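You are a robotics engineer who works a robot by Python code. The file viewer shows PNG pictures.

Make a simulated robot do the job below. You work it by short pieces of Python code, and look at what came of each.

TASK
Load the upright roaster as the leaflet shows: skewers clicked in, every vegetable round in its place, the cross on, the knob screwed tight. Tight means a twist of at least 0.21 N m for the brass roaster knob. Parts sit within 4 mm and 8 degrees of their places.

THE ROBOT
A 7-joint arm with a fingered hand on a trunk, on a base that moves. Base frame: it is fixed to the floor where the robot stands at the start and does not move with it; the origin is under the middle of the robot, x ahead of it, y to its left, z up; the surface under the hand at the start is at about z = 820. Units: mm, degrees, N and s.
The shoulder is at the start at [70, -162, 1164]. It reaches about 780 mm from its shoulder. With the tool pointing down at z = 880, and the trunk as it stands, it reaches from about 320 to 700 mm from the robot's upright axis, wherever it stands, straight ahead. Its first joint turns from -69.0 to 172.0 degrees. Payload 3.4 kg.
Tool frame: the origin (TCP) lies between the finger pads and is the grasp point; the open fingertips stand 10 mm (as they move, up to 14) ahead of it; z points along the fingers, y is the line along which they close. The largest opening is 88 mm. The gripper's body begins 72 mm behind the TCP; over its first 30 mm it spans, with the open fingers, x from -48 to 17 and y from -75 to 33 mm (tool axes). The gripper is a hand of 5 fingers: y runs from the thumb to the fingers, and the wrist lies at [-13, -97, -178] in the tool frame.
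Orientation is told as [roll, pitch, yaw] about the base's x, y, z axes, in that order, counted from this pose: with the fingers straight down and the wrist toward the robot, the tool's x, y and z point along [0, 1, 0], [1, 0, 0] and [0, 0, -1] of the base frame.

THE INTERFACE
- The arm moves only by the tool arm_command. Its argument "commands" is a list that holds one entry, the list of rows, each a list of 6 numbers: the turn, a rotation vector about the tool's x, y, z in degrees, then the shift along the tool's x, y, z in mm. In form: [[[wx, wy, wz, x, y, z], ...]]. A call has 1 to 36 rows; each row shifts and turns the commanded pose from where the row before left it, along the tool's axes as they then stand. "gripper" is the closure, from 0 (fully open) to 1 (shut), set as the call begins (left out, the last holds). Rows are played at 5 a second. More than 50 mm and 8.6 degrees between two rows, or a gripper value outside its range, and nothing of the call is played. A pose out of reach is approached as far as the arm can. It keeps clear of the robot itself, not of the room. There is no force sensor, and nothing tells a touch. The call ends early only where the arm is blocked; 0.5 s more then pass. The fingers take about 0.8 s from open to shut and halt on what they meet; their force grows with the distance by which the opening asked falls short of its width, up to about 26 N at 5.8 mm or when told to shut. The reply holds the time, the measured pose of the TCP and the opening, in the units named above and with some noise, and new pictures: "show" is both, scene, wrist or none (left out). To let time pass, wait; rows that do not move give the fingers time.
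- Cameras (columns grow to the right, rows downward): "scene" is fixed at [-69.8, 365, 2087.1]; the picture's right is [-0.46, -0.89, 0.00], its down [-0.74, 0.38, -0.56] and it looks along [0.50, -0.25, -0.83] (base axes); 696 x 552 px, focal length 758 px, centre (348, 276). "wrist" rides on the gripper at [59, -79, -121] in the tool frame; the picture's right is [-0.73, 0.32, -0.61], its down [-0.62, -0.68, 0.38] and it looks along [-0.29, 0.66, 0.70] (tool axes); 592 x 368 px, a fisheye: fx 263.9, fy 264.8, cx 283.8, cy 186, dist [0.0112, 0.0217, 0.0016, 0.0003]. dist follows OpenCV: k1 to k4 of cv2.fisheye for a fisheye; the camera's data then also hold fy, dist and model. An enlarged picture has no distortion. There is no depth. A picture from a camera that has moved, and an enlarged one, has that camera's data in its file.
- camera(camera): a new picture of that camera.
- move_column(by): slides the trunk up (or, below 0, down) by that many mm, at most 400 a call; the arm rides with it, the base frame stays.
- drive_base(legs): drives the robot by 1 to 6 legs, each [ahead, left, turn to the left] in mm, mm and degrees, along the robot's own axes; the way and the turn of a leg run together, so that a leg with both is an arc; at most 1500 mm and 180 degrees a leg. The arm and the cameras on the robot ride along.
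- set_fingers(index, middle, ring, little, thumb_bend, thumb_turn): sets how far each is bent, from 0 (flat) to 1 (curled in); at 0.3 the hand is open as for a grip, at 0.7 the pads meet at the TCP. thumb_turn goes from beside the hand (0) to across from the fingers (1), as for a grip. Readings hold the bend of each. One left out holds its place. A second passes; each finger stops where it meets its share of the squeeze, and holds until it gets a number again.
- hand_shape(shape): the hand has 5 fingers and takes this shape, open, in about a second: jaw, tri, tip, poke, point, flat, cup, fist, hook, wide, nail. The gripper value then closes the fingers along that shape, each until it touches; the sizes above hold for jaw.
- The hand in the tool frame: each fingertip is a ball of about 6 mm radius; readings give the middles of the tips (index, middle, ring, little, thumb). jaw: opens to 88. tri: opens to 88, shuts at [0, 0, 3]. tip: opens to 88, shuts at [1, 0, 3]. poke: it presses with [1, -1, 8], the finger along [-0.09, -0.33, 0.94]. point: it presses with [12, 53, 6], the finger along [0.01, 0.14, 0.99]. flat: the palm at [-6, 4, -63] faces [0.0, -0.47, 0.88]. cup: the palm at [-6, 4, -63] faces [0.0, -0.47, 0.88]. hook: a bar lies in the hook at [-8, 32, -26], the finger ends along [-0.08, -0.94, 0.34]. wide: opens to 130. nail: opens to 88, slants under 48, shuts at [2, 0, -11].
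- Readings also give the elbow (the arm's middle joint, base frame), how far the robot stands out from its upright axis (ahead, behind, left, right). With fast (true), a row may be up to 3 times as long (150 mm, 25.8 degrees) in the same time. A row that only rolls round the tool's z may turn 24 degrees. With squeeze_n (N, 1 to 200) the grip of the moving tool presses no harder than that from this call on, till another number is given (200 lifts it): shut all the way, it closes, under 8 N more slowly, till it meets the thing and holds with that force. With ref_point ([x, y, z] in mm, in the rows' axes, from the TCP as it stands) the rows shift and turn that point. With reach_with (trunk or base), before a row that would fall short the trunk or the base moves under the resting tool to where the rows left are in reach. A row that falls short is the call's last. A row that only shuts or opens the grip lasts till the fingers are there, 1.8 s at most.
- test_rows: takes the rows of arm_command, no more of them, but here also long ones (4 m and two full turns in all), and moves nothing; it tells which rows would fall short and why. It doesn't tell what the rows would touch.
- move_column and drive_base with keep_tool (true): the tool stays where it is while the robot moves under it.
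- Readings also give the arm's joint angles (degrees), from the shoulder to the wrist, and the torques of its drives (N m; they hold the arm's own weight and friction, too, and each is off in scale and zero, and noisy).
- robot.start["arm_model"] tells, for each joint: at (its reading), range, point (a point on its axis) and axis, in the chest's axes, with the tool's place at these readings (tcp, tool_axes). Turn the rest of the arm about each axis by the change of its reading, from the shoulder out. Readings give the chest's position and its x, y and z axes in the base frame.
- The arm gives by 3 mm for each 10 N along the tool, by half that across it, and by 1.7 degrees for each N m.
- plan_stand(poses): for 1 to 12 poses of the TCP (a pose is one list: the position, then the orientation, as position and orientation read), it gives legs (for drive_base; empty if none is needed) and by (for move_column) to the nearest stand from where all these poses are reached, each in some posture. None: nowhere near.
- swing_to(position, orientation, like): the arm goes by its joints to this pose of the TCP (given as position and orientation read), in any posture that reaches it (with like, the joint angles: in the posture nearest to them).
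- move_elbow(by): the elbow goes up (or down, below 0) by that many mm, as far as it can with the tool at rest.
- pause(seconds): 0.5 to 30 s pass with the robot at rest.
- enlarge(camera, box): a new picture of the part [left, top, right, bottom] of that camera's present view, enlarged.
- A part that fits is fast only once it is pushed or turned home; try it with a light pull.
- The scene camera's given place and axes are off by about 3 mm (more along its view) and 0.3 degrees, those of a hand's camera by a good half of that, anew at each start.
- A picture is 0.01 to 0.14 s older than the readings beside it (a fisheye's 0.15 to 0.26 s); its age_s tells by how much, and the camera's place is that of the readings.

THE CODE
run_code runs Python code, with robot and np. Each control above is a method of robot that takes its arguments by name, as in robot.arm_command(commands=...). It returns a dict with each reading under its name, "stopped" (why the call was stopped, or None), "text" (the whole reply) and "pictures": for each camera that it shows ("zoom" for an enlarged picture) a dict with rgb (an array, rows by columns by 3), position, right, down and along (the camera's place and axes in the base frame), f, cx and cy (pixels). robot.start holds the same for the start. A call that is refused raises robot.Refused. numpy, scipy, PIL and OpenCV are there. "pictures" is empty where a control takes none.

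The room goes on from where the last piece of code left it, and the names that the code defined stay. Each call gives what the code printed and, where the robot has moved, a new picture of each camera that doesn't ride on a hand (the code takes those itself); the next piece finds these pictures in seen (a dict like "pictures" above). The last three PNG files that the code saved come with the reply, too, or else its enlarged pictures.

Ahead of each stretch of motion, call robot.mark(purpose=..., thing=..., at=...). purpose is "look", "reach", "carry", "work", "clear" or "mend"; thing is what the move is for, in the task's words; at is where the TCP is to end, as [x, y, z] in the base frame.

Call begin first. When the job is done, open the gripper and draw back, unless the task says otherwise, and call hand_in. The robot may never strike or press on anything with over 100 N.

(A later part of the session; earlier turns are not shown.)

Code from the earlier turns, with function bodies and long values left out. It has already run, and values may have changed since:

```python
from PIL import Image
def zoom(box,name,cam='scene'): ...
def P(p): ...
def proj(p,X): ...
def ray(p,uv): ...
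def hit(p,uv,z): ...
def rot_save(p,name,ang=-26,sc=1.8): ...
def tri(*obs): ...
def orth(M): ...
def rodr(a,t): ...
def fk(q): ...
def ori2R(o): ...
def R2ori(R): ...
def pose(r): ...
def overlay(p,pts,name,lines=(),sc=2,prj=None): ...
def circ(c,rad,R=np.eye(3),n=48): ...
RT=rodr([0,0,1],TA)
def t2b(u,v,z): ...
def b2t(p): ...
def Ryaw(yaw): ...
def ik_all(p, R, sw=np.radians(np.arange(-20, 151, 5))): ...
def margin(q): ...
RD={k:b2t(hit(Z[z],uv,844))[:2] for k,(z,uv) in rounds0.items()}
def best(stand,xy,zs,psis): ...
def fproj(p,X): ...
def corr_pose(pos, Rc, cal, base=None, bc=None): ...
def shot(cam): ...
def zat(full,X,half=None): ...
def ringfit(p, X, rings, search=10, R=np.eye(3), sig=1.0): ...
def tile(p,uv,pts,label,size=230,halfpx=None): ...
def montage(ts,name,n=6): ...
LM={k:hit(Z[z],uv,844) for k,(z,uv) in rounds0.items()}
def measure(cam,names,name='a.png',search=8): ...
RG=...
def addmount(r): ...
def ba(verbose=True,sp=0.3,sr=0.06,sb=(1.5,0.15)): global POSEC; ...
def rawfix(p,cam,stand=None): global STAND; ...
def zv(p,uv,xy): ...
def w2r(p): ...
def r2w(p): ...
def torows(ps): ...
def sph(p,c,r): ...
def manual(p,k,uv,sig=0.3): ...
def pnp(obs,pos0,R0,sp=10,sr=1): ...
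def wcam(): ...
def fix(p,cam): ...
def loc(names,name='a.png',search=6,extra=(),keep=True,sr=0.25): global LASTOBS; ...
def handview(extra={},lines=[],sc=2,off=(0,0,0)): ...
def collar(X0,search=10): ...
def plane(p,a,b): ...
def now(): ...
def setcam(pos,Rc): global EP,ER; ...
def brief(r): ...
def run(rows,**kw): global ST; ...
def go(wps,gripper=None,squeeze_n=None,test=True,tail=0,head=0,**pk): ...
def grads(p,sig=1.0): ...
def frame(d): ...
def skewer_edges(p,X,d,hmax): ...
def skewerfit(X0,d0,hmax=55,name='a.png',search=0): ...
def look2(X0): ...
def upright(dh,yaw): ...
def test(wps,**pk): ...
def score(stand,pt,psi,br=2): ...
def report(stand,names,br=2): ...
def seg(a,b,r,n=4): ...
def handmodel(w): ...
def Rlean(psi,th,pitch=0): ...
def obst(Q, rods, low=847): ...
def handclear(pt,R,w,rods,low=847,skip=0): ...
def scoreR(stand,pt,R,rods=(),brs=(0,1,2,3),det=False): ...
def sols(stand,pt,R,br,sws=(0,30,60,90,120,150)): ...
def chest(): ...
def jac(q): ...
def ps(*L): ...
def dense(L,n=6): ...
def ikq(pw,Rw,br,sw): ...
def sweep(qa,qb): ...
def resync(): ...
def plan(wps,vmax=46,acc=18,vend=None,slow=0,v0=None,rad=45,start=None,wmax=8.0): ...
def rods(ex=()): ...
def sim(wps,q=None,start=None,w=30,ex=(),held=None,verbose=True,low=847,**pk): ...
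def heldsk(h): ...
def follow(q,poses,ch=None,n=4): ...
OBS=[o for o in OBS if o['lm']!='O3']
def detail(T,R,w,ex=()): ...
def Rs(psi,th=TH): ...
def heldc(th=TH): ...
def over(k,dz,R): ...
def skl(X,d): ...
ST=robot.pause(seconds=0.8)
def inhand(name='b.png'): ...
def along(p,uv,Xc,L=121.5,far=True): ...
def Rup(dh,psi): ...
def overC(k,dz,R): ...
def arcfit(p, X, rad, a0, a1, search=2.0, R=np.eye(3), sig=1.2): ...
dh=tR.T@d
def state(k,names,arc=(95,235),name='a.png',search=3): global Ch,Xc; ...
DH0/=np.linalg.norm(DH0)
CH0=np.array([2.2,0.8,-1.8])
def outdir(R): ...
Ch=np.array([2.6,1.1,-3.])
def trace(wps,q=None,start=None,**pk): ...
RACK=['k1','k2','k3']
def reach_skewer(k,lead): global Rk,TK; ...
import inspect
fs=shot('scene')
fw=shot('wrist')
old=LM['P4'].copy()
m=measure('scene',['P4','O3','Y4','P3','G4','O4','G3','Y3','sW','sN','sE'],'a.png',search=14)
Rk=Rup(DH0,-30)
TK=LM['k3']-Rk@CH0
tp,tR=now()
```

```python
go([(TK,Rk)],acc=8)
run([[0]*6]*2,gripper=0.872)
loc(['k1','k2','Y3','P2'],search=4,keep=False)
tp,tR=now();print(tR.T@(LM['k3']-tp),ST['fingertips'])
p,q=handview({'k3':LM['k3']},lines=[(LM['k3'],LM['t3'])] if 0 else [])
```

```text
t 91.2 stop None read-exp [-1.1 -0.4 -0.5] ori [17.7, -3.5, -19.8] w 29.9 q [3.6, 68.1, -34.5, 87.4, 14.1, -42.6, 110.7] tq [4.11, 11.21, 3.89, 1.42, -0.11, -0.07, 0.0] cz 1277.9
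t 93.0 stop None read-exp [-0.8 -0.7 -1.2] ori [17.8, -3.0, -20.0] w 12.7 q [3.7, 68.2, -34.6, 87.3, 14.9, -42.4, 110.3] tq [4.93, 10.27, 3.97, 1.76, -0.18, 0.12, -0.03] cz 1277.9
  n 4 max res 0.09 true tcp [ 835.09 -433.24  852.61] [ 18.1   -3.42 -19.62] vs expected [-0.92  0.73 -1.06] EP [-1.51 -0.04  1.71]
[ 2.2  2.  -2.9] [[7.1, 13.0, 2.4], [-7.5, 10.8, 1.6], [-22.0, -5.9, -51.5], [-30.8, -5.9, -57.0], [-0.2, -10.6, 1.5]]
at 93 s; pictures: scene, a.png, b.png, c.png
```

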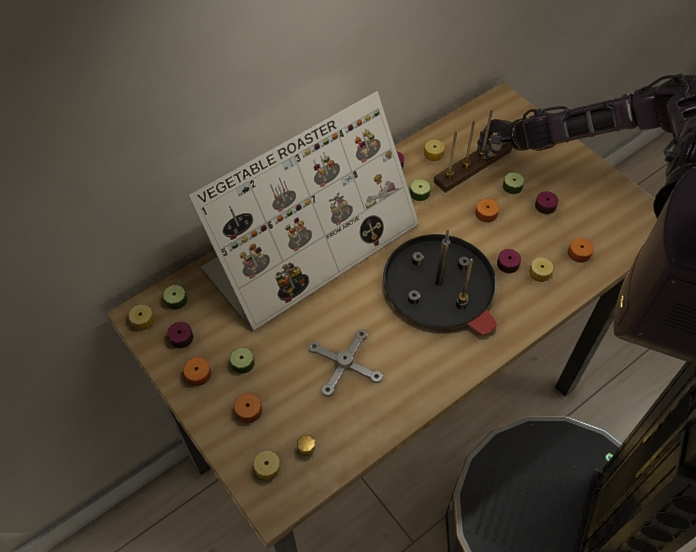

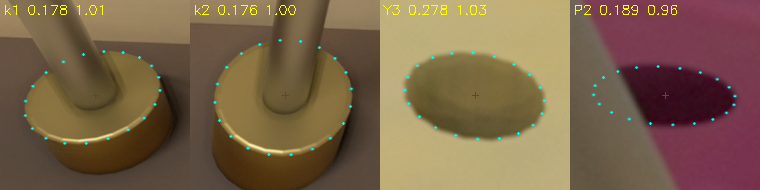

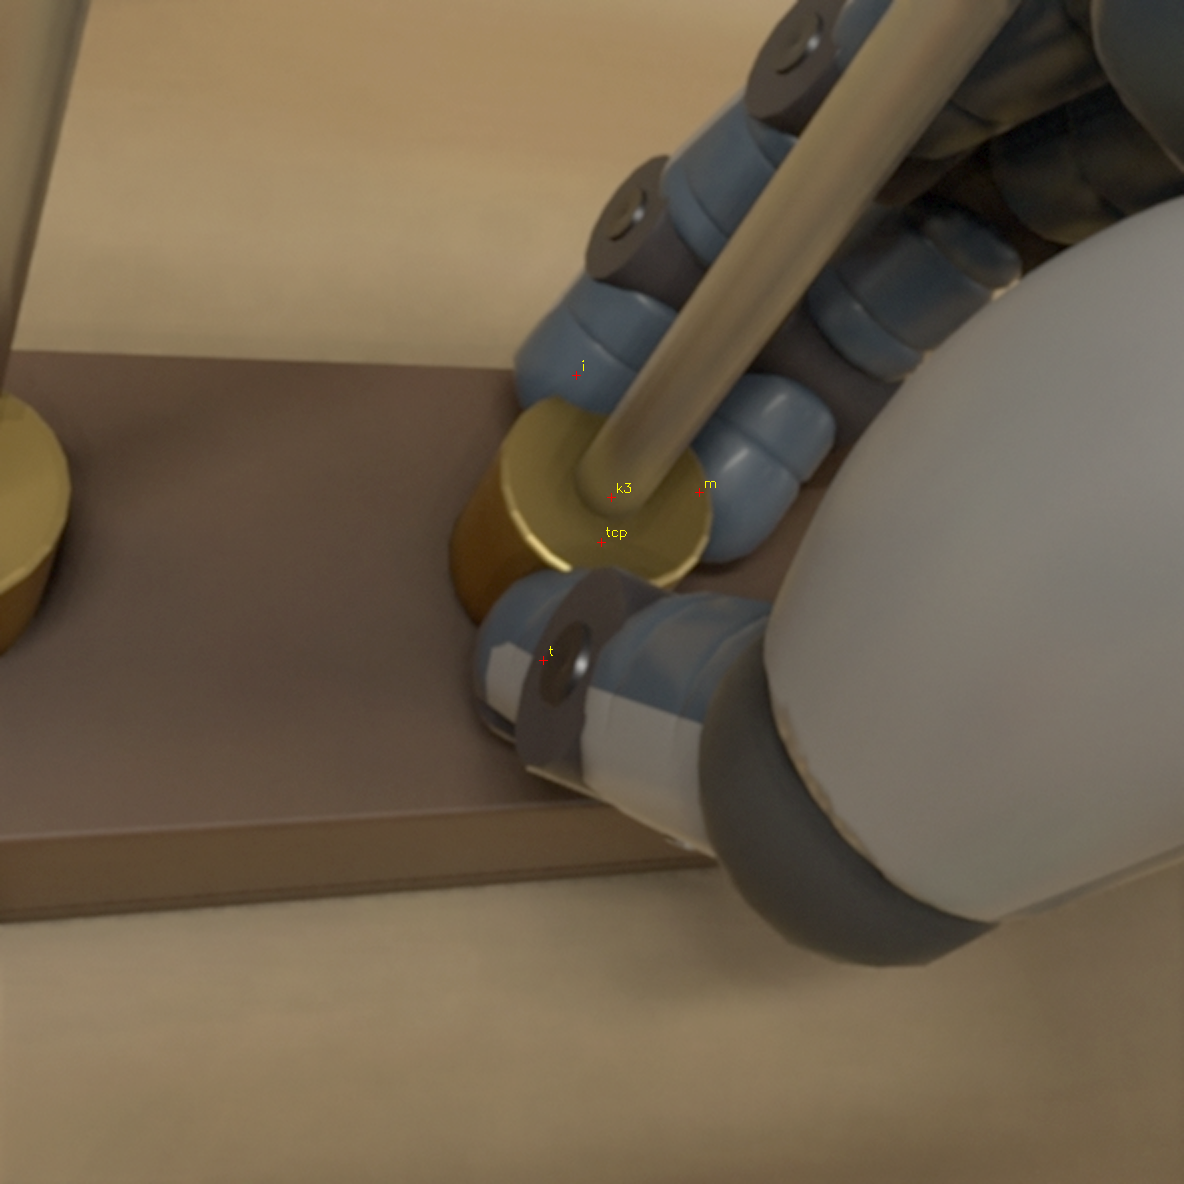

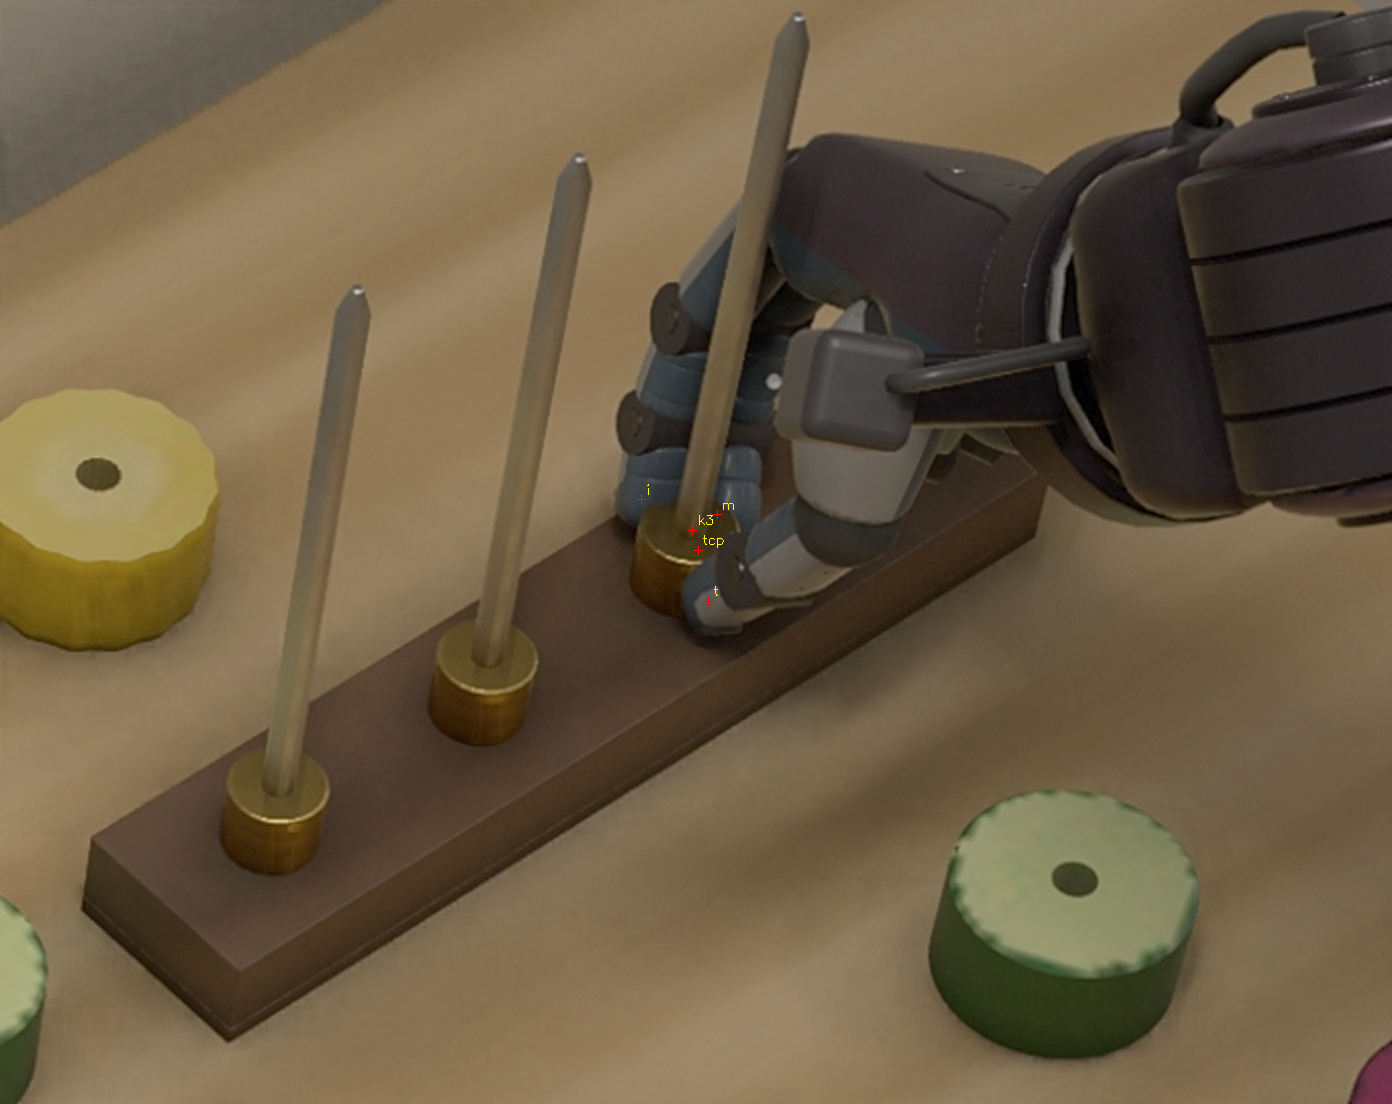

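```python
def held(name='a.png',search=4):
    global Ch
    tp,tR=now();X0=tp+tR@Ch;fw=shot('wrist');fs=shot('scene');a=zat(fw,X0);b=zat(fs,X0,25);F=frame(tR@dh)
    ra=arcfit(a,X0,8.8,0,360,search,F);rb=arcfit(b,X0,8.9,330,270,search,F);ts=[tile(a,ra[0],ra[3],'w',400,150),tile(b,rb[0],rb[3],'s',400,110)]
    Xc,e=tri((a,ra[0]),(b,rb[0]));montage(ts,name)
    with np.printoptions(precision=2): print('collar',Xc,e,'in hand',tR.T@(Xc-tp))
    return Xc
RW=Rup(DH0,125);Ch=np.array([2.4,1.6,-3.]);dh=DH0/np.linalg.norm(DH0)
robot.mark(purpose='carry',thing='skewer',at=overC('W',-10,RW).round().tolist())
tp,tR=now()
go([(tp+[0,0,27],tR)],acc=7,tail=1)
RACK.remove('k3')
loc(['k1','k2','Y3','P2'],search=5,keep=False,name='c.png')
Xc=held()
tp,tR=now();p=zat(shot('scene'),Xc+[0,0,55],45);overlay(p,{'c':Xc,'tip':Xc+tR@dh*121.5},'c.png',[],sc=2);inhand()
print(ST['fingertips'])
```

```text
t 94.5 stop None read-exp [ 0.5  0.4 -0.5] ori [17.8, -2.9, -19.8] w 12.5 q [5.0, 73.0, -36.3, 91.9, 18.0, -44.3, 111.9] tq [5.54, 11.35, 4.9, 1.08, -0.36, 0.09, -0.01] cz 1278.3
  n 4 max res 0.11 true tcp [ 836.05 -433.75  878.48] [ 18.04  -3.42 -19.67] vs expected [ 0.96 -0.5  -1.13] EP [-1.05 -0.95  1.08]
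collar [ 837.65 -431.74  882.15] [0.06, 0.06] in hand [ 3.43  1.04 -2.69]
[[6.7, 12.0, 3.1], [-8.1, 9.9, 3.0], [-20.7, -5.0, -55.0], [-31.5, -5.3, -59.7], [-1.7, -12.5, 2.2]]
at 95 s; pictures: scene, a.png, c.png, b.png
```

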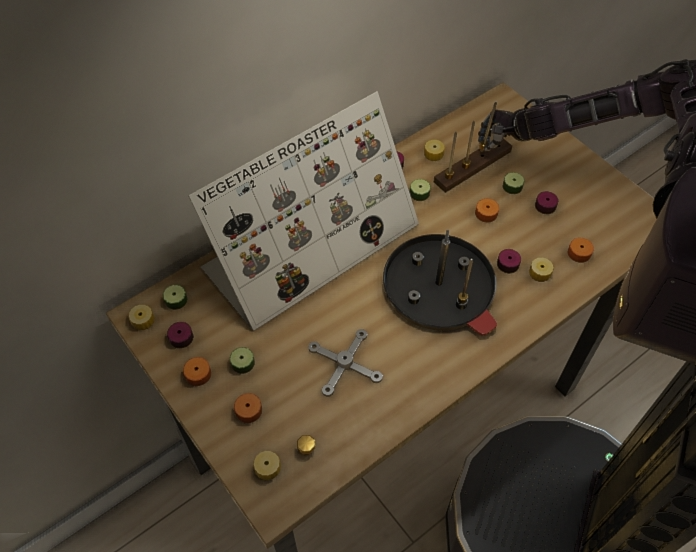

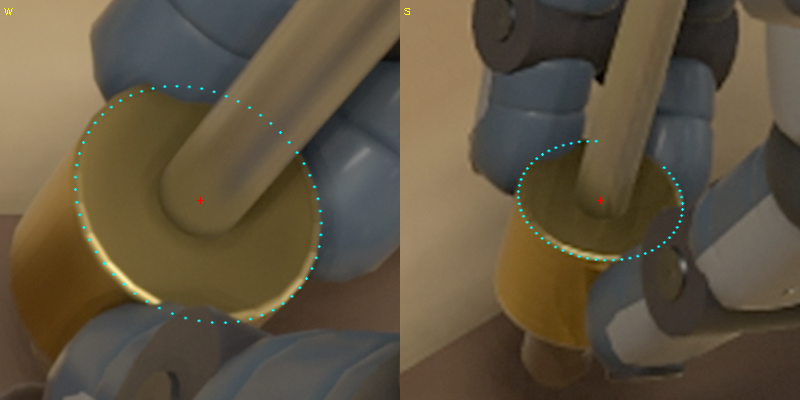

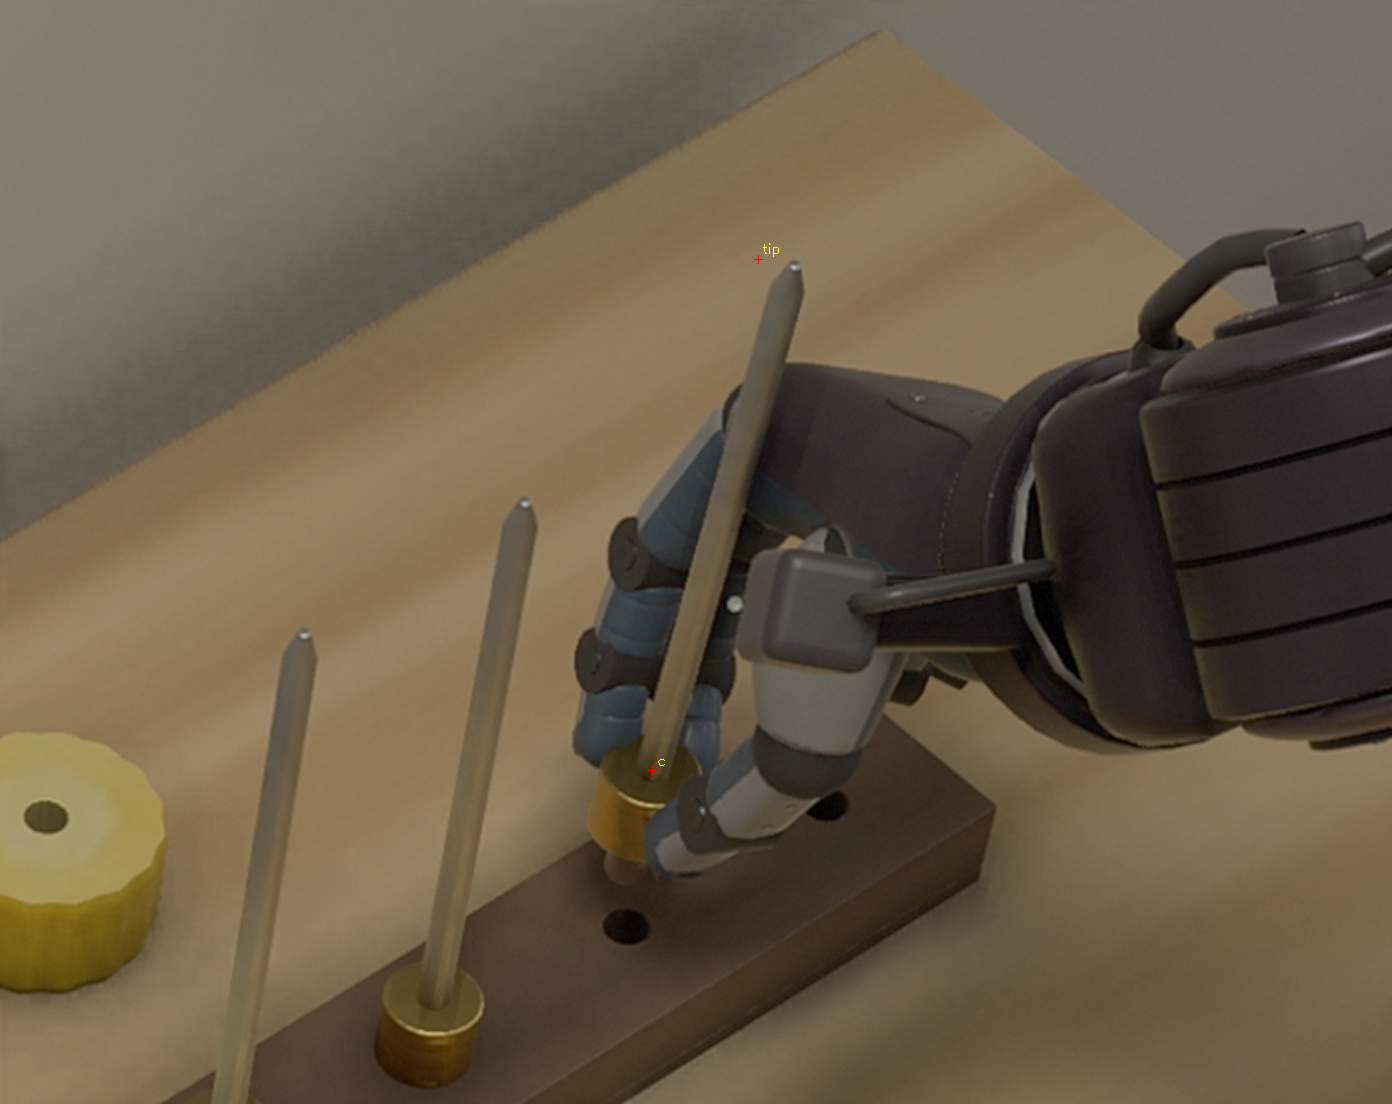

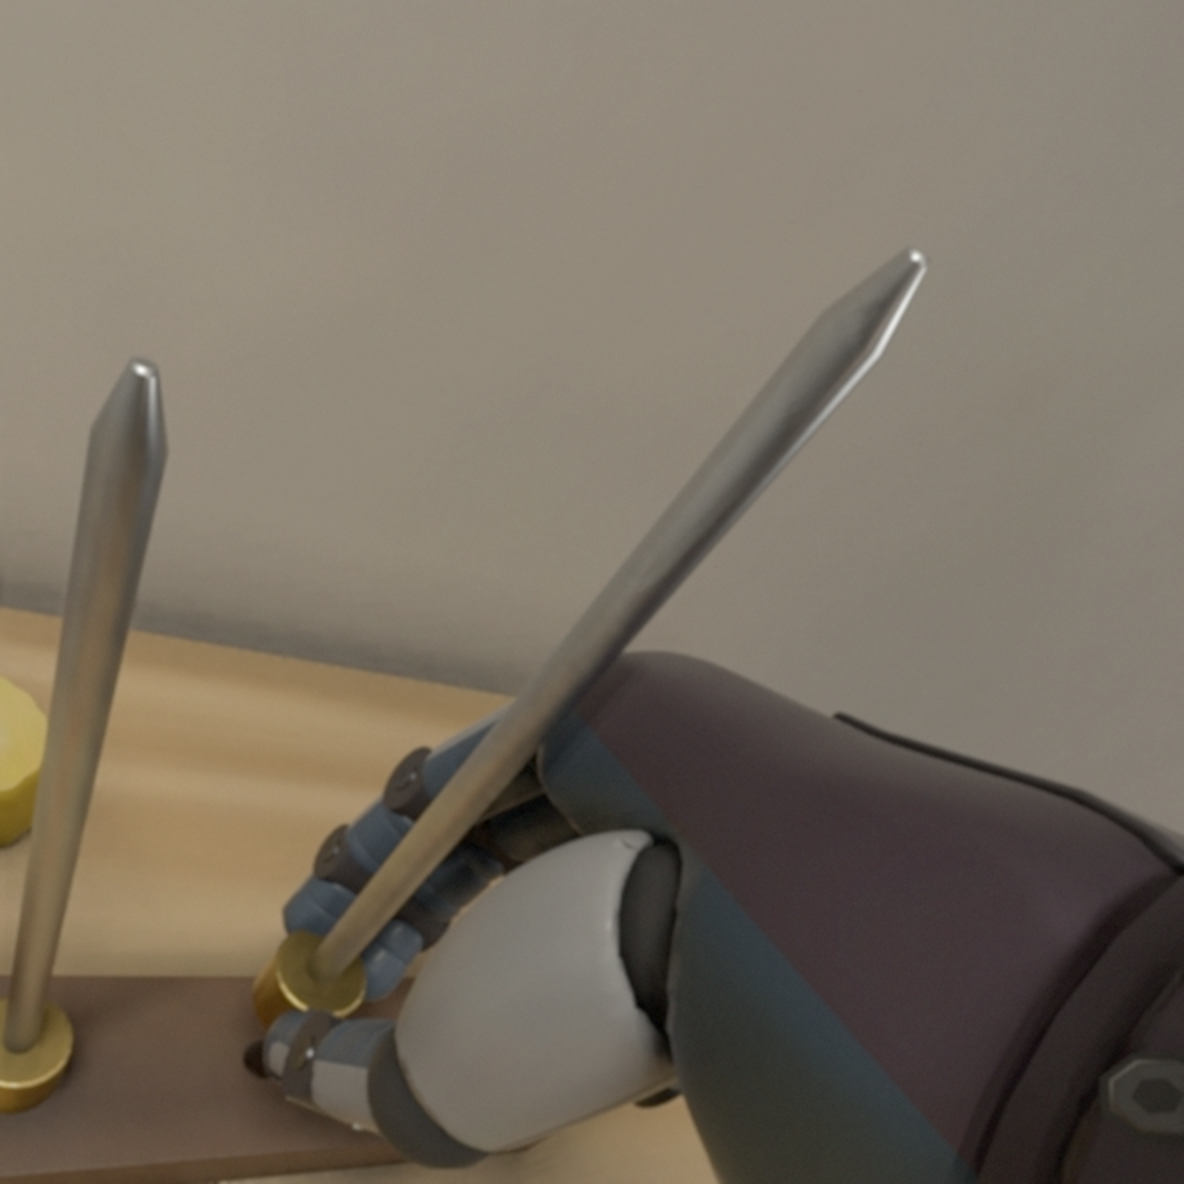

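```python
def findtip(X0,name='c.png',show=True):
    fw=shot('wrist');fs=shot('scene');out=[];ts=[]
    for f,h in ((fw,30),(fs,18)):
        p=zat(f,X0,h)
        if p is None: out.append(None);continue
        out.append(p)
    return out
tp,tR=now();Xt=Xc+tR@np.array([0.25,0.06,-0.965])*121.5
a,b=findtip(Xt)
overlay(a,{'t':Xt},'b.png',[],sc=2);overlay(b,{'t':Xt},'c.png',[],sc=2)
print(a['rgb'].shape,b['rgb'].shape,proj(a,Xt),proj(b,Xt))
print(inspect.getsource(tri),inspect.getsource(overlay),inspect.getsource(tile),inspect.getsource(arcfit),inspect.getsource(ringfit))
```

```text
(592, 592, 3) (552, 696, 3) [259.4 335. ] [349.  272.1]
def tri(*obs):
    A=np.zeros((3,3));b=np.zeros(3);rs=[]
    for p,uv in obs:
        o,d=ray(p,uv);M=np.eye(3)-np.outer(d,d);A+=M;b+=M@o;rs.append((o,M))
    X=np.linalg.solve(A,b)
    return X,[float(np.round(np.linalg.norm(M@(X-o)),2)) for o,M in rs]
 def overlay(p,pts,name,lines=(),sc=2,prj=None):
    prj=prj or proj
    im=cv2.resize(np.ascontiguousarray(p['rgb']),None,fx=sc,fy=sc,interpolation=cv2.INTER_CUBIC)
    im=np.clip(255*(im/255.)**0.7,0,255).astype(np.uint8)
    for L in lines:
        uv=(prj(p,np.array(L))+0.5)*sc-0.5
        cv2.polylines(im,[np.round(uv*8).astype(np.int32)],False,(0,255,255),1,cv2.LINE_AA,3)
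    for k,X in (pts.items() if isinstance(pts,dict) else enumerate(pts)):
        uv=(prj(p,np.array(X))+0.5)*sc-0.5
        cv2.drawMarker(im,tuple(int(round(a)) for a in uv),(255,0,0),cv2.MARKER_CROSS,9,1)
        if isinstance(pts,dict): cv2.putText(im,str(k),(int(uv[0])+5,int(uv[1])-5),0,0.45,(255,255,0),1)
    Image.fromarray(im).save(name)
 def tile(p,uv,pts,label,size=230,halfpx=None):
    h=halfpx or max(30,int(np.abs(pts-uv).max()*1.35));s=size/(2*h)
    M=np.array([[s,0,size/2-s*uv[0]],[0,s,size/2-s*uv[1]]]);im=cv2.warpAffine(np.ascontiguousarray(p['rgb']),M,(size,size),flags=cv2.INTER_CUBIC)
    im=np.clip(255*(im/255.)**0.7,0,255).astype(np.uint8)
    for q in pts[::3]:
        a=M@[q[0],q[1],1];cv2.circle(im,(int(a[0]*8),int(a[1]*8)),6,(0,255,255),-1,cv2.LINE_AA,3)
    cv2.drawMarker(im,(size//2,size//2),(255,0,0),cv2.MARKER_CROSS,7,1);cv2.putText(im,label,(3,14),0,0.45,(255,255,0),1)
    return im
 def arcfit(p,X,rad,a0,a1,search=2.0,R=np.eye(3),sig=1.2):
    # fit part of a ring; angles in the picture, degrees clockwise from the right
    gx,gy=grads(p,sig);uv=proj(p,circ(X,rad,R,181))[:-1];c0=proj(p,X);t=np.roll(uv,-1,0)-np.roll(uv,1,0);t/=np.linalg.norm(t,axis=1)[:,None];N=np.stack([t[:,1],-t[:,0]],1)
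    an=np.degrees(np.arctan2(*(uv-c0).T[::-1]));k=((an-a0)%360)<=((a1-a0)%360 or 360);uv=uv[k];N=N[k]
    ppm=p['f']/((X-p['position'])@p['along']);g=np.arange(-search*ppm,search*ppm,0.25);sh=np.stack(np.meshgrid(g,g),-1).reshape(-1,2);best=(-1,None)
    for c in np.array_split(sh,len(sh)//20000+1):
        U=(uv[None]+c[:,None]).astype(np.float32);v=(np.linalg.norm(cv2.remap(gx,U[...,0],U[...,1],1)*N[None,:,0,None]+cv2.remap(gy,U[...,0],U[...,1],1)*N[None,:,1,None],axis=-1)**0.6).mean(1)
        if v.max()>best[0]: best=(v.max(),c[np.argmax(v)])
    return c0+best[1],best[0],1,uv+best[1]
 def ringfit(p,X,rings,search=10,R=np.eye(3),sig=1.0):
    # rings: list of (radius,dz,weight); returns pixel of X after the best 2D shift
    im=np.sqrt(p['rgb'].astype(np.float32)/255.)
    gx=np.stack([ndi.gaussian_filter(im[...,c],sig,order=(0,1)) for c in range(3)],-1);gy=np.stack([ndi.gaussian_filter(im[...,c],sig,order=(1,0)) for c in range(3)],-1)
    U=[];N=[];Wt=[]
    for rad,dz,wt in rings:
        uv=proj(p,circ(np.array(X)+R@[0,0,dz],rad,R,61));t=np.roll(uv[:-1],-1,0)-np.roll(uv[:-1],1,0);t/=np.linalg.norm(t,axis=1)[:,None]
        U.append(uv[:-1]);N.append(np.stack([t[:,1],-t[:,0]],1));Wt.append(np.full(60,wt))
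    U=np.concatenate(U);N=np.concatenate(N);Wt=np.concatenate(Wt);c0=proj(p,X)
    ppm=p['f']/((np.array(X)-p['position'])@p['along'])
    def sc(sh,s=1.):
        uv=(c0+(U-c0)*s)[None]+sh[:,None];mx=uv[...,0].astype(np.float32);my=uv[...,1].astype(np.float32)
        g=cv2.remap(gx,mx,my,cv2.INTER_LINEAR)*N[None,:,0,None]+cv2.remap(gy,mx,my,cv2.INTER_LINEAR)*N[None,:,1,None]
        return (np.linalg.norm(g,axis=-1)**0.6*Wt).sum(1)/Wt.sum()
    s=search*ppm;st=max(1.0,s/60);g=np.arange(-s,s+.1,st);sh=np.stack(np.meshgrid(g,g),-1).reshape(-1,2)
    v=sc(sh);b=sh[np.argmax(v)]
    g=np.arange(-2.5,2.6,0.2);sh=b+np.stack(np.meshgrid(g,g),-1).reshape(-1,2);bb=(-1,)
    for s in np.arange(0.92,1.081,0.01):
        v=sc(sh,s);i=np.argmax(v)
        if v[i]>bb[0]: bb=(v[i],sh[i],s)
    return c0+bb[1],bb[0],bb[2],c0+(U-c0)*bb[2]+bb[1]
at 95 s; pictures: b.png, c.png
```

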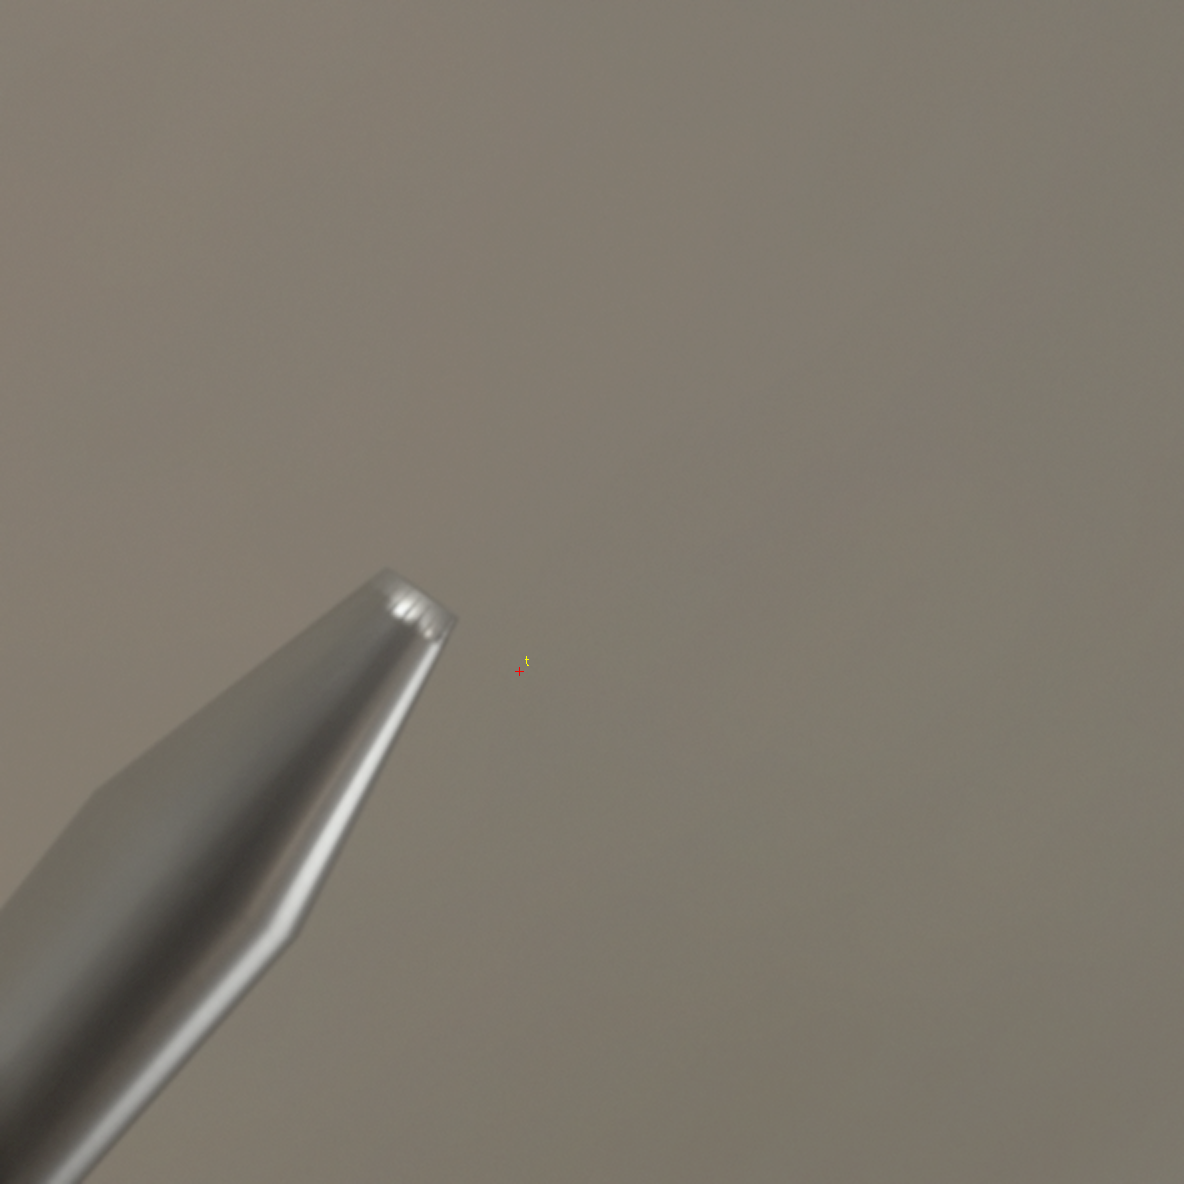

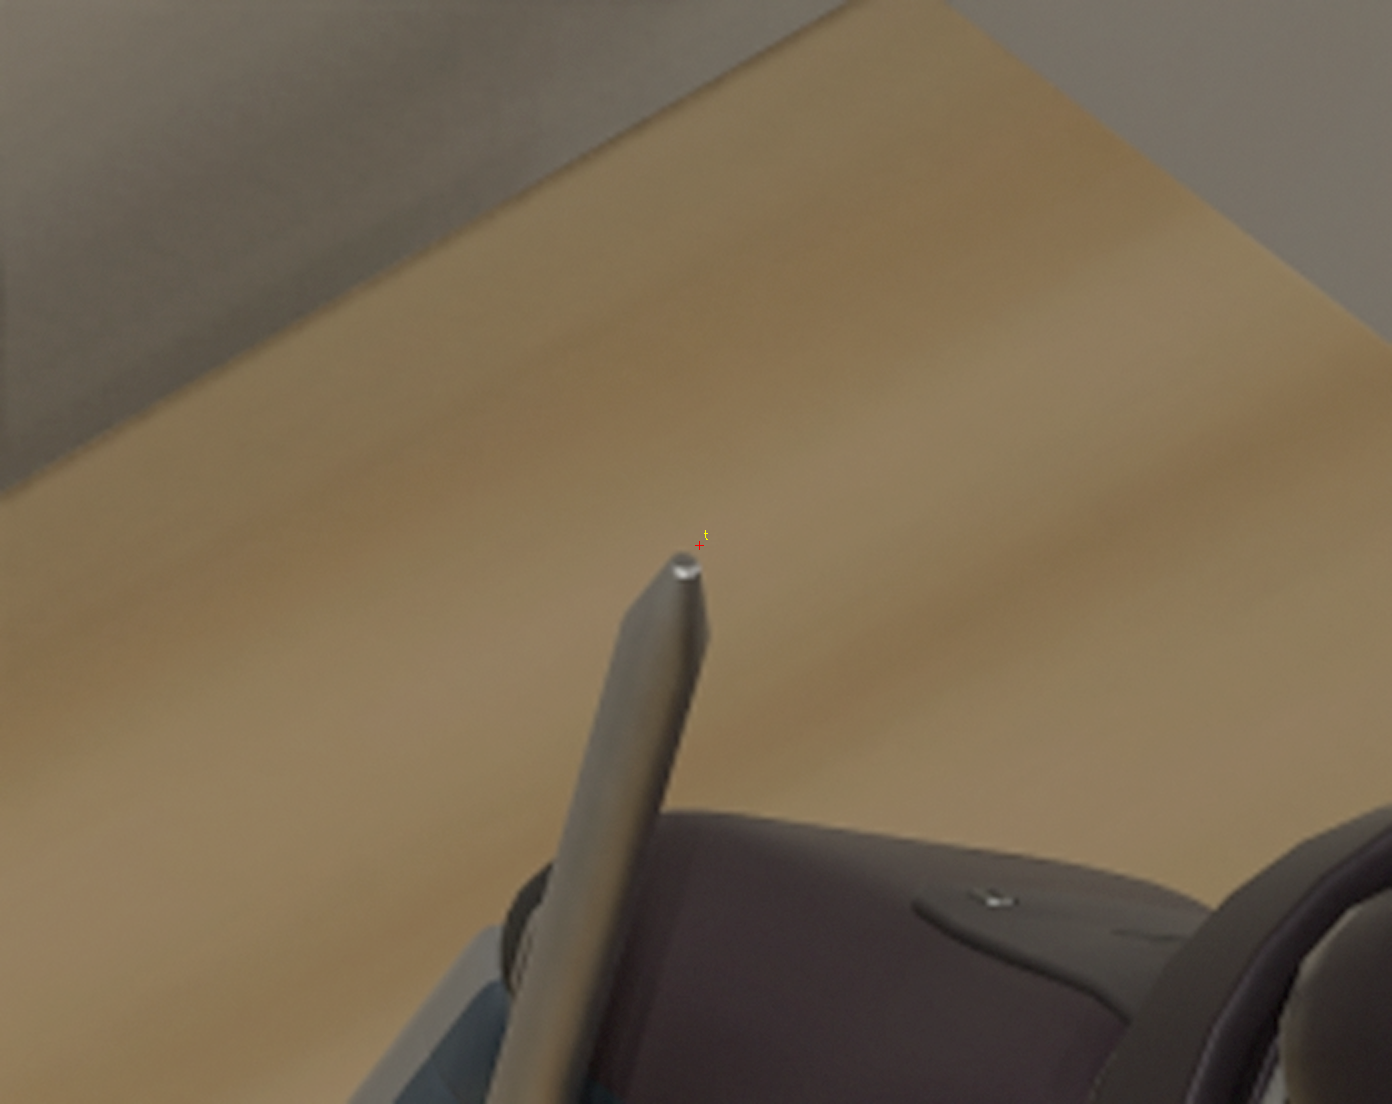

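```python
Xt,e=tri((a,np.array([422,595])/2),(b,np.array([685,564])/2));print(Xt,e,np.linalg.norm(Xt-Xc))
dh=tR.T@(Xt-Xc);dh/=np.linalg.norm(dh);Ch=tR.T@(Xc-tp);print(dh.round(3).tolist(),DH0.round(3).tolist())
RW=Rup(dh,125)
hs=np.array([(*Ch,10)]+seg(Ch-25*dh,Ch+121*dh,3.3,12))
wp=[(t2b(665,-570,905),Rup(dh,-25),40),(t2b(615,-380,905),Rup(dh,60),40),(t2b(622,-255,903),Rup(dh,110),40),(overC('W',26,RW),RW,20),(overC('W',9,RW),RW)]
print(b2t(tp))
qq,pp=sim(wp,w=13,held=hs);trace(wp);print(test(wp))
# leaving W
print([round(handclear(b2t(overC('W',-10.3+dz,RW)+outdir(RW)*o),RT.T@RW,30,rods(),830,18)) for dz,o in ((0,0),(14,0),(20,20),(25,45),(40,70))])
```

```text
[ 834.1 -435.8 1003.7] [0.94, 0.94] 121.62653667313118
[0.27, 0.043, -0.962] [0.31, 0.06, -0.949]
[ 744.  -577.5  878.5]
rows 23 qend [ 52.  30. -68.  65. 103. -75. -69.] minmargin 6 j6 maxdq 23 elbow [ 528. -476. 1112.] arm clr 56
   hand [34, 44, 53, 54, 51, 52, 55, 55, 55, 55, 55, 55, 55, 55, 55, 55, 48, 47, 48, 49, 37, 30, 21]
   held [12, 22, 31, 33, 33, 33, 33, 33, 33, 33, 33, 33, 33, 33, 33, 32, 32, 32, 31, 29, 25, 17, 5]
   q5 [15, 12, 7, 4, 4, 5, 10, 19, 33, 50, 69, 84, 93, 99, 102, 104, 105, 105, 106, 105, 104, 103, 102]
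   q6 [-44, -45, -43, -39, -35, -30, -25, -21, -18, -16, -17, -21, -26, -33, -40, -47, -54, -61, -67, -72, -74, -75, -74]
ok
[17, 20, 31, 42, 43]
at 95 s; pictures: scene
```

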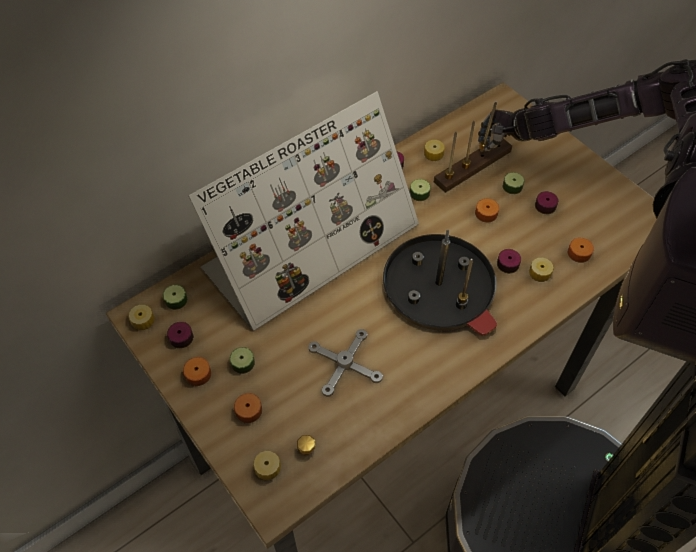

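```python
go(wp,acc=14,tail=1)
fw=shot('wrist');Image.fromarray(fw['rgb']).resize((1184,736),Image.BICUBIC).save('b.png')
print(ST['fingertips'])
print({k:fproj(fw,LM[k]).round().tolist() for k in LM if (LM[k]-fw['position'])@fw['along']>0})
```

```text
t 99.9 stop None read-exp [ 1.7  2.8 -0.7] ori [16.1, -2.7, 135.3] w 11.6 q [54.8, 29.5, -74.9, 63.5, 108.4, -71.9, -70.2] tq [12.26, 2.08, 4.33, 2.43, 0.55, -0.05, 0.04] cz 1278.9
[[7.8, 12.4, 3.7], [-7.3, 11.8, 2.4], [-20.7, -4.2, -51.1], [-29.3, -6.5, -56.8], [0.2, -12.8, 1.7]]
{'Y1': [527.0, 270.0], 'G1': [525.0, 292.0], 'P1': [506.0, 246.0], 'O1': [482.0, 205.0], 'G2': [464.0, 205.0], 'O2': [438.0, 158.0], 'Y2': [406.0, 112.0], 'P4': [-77.0, 292.0], 'Y4': [-117.0, 226.0], 'sS': [124.0, 203.0], 'sW': [254.0, 255.0], 'sN': [220.0, 400.0], 'sE': [55.0, 340.0], 'c0': [353.0, 209.0], 'c1': [407.0, 208.0], 'c2': [378.0, 151.0], 'c3': [325.0, 142.0]}
at 100 s; pictures: scene, b.png
```

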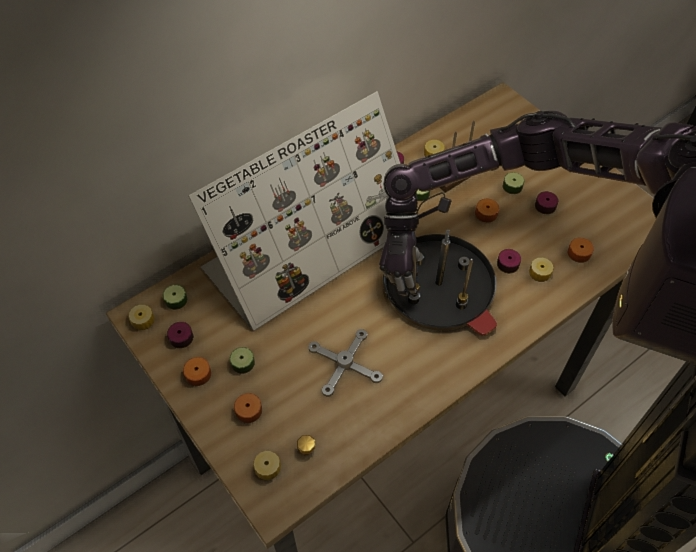

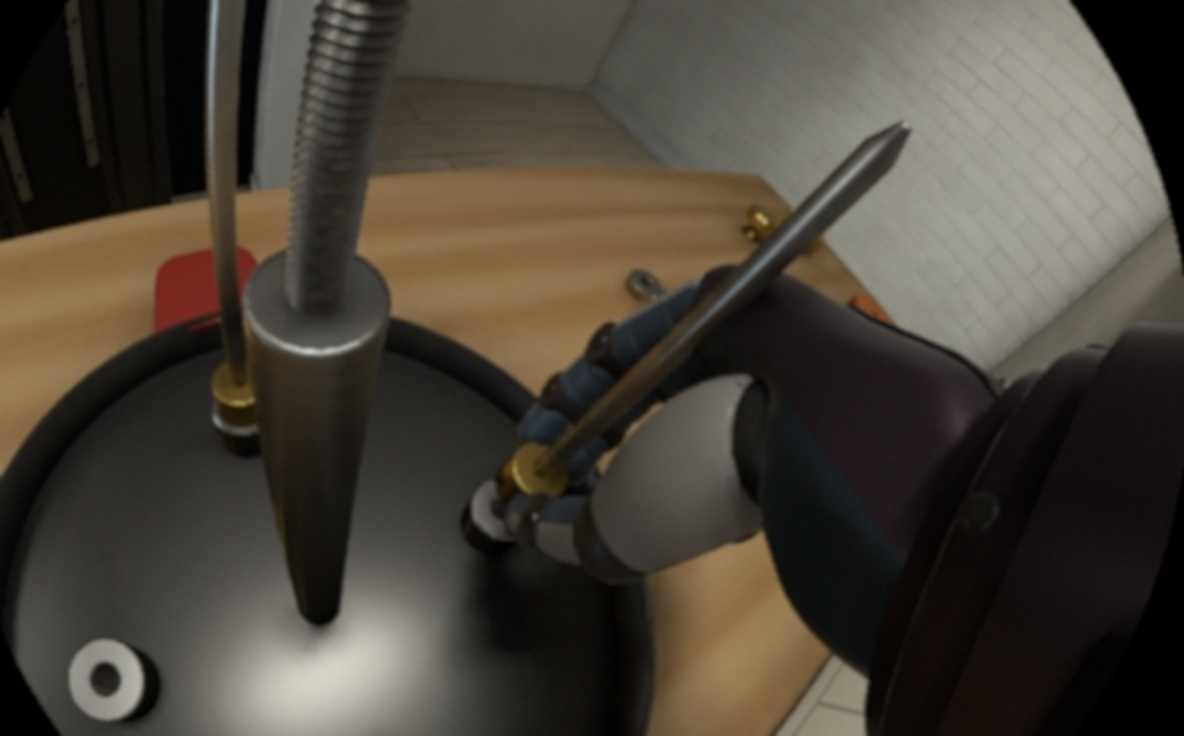

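```python
LM['kS']=LM['sS']+[0,0,14.76]
state('W',['sE','c3','kS'],arc=(100,250),search=5)
tp,tR=now();p=zat(shot('scene'),LM['sW']+[0,0,60],45);overlay(p,{'c':Xc,'tip':Xc+tR@dh*121.5,'s':LM['sW'],'pin':Xc-tR@dh*25},'b.png',[],sc=2)
```

```text
n 4 max res 0.25 true tcp [ 586.89 -108.71  876.4 ] [ 15.79  -2.42 135.3 ] vs expected [ 0.58  1.74 -0.03] EP [-2.21 -2.01  1.8 ]
collar-socket [ 0.81  1.35 32.23] [0.13, 0.13] in hand [ 3.08  0.52 -1.  ] if on axis: scene h 32.07 off 1.69, wrist h 33.29 off 1.26
at 100 s; pictures: c.png, a.png, b.png
```

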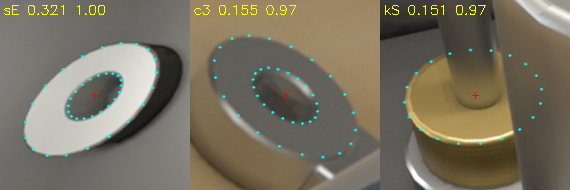

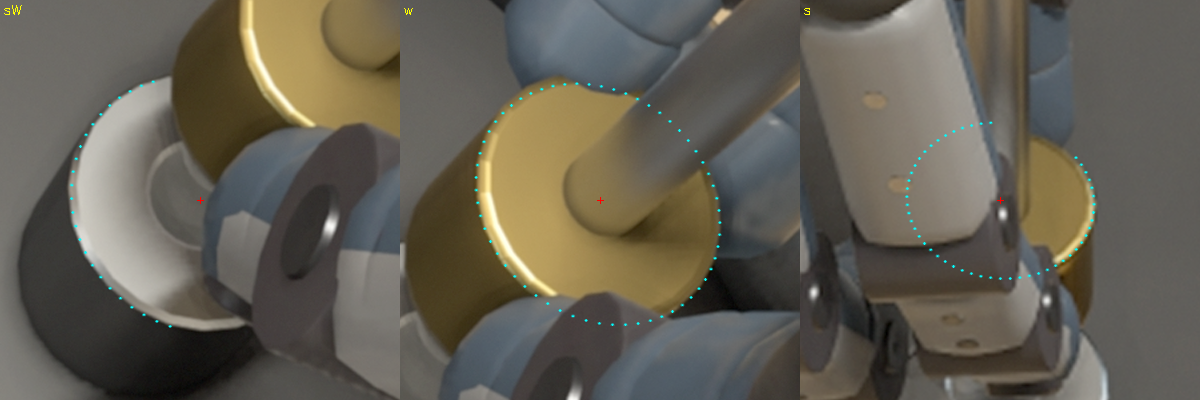

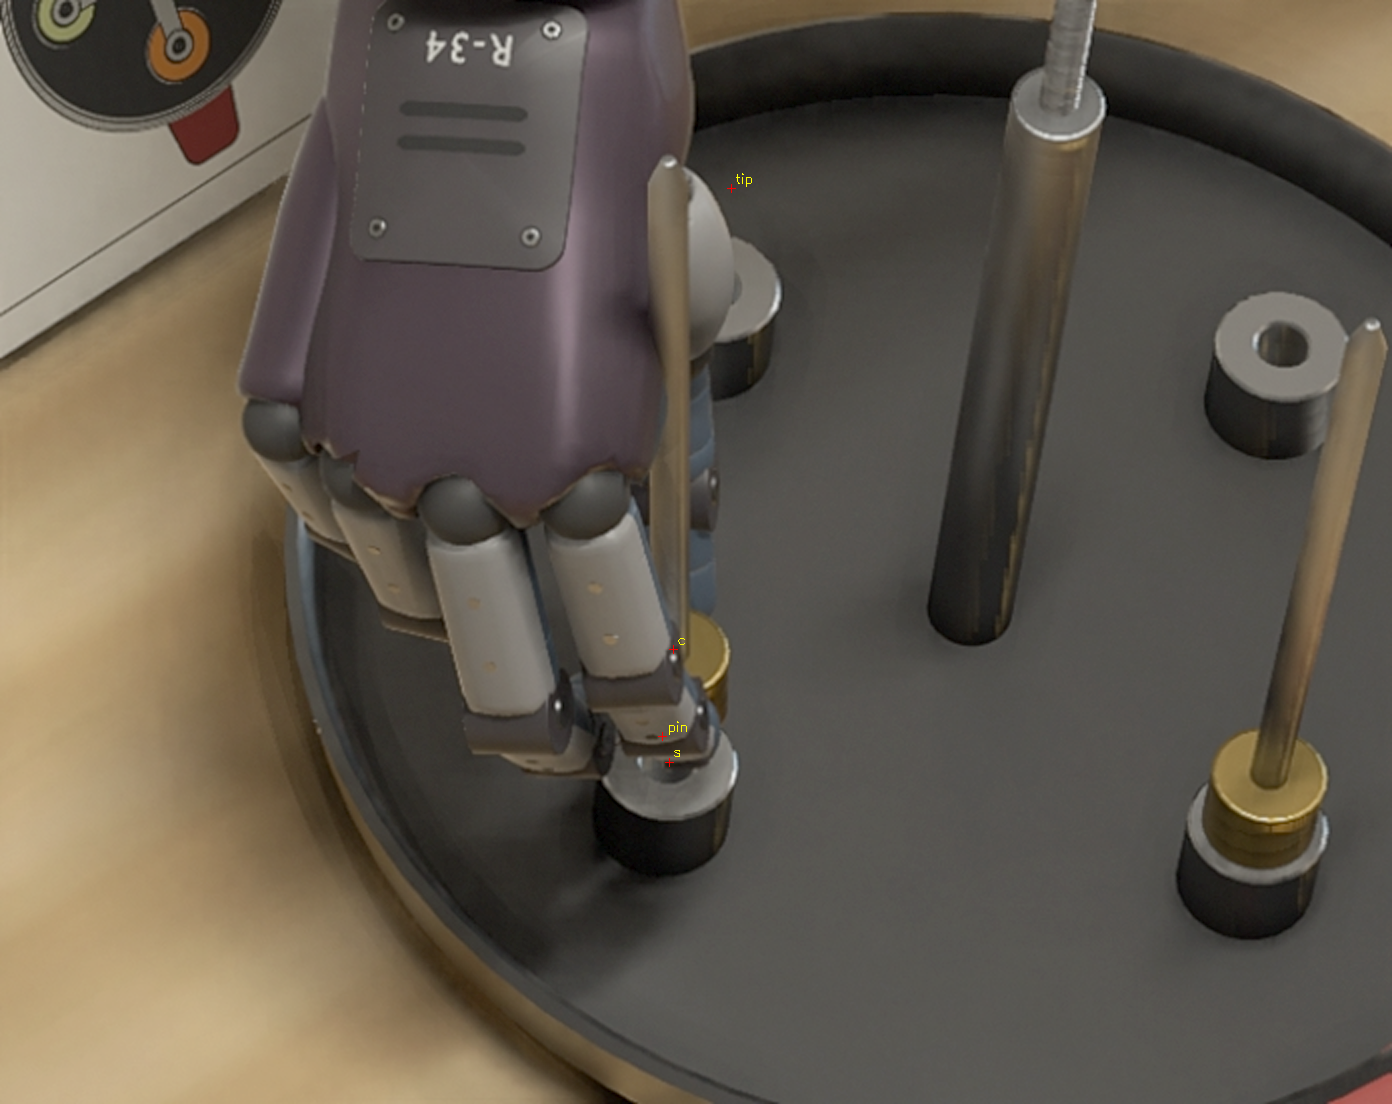

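```python
fw=shot('wrist');pS=p
a=fix(robot.enlarge(camera='wrist',box=[420,35,480,95])['pictures']['zoom'],'wrist');overlay(a,{},'b.png',[],sc=2)
# thread and knob close-ups for later
th_=fix(robot.enlarge(camera='wrist',box=[90,0,270,190])['pictures']['zoom'],'wrist');overlay(th_,{},'a.png',[],sc=2)
kn_=fix(robot.enlarge(camera='wrist',box=[355,88,405,138])['pictures']['zoom'],'wrist');overlay(kn_,{},'c.png',[],sc=1)
```

```text
at 100 s; pictures: b.png, a.png, c.png
```

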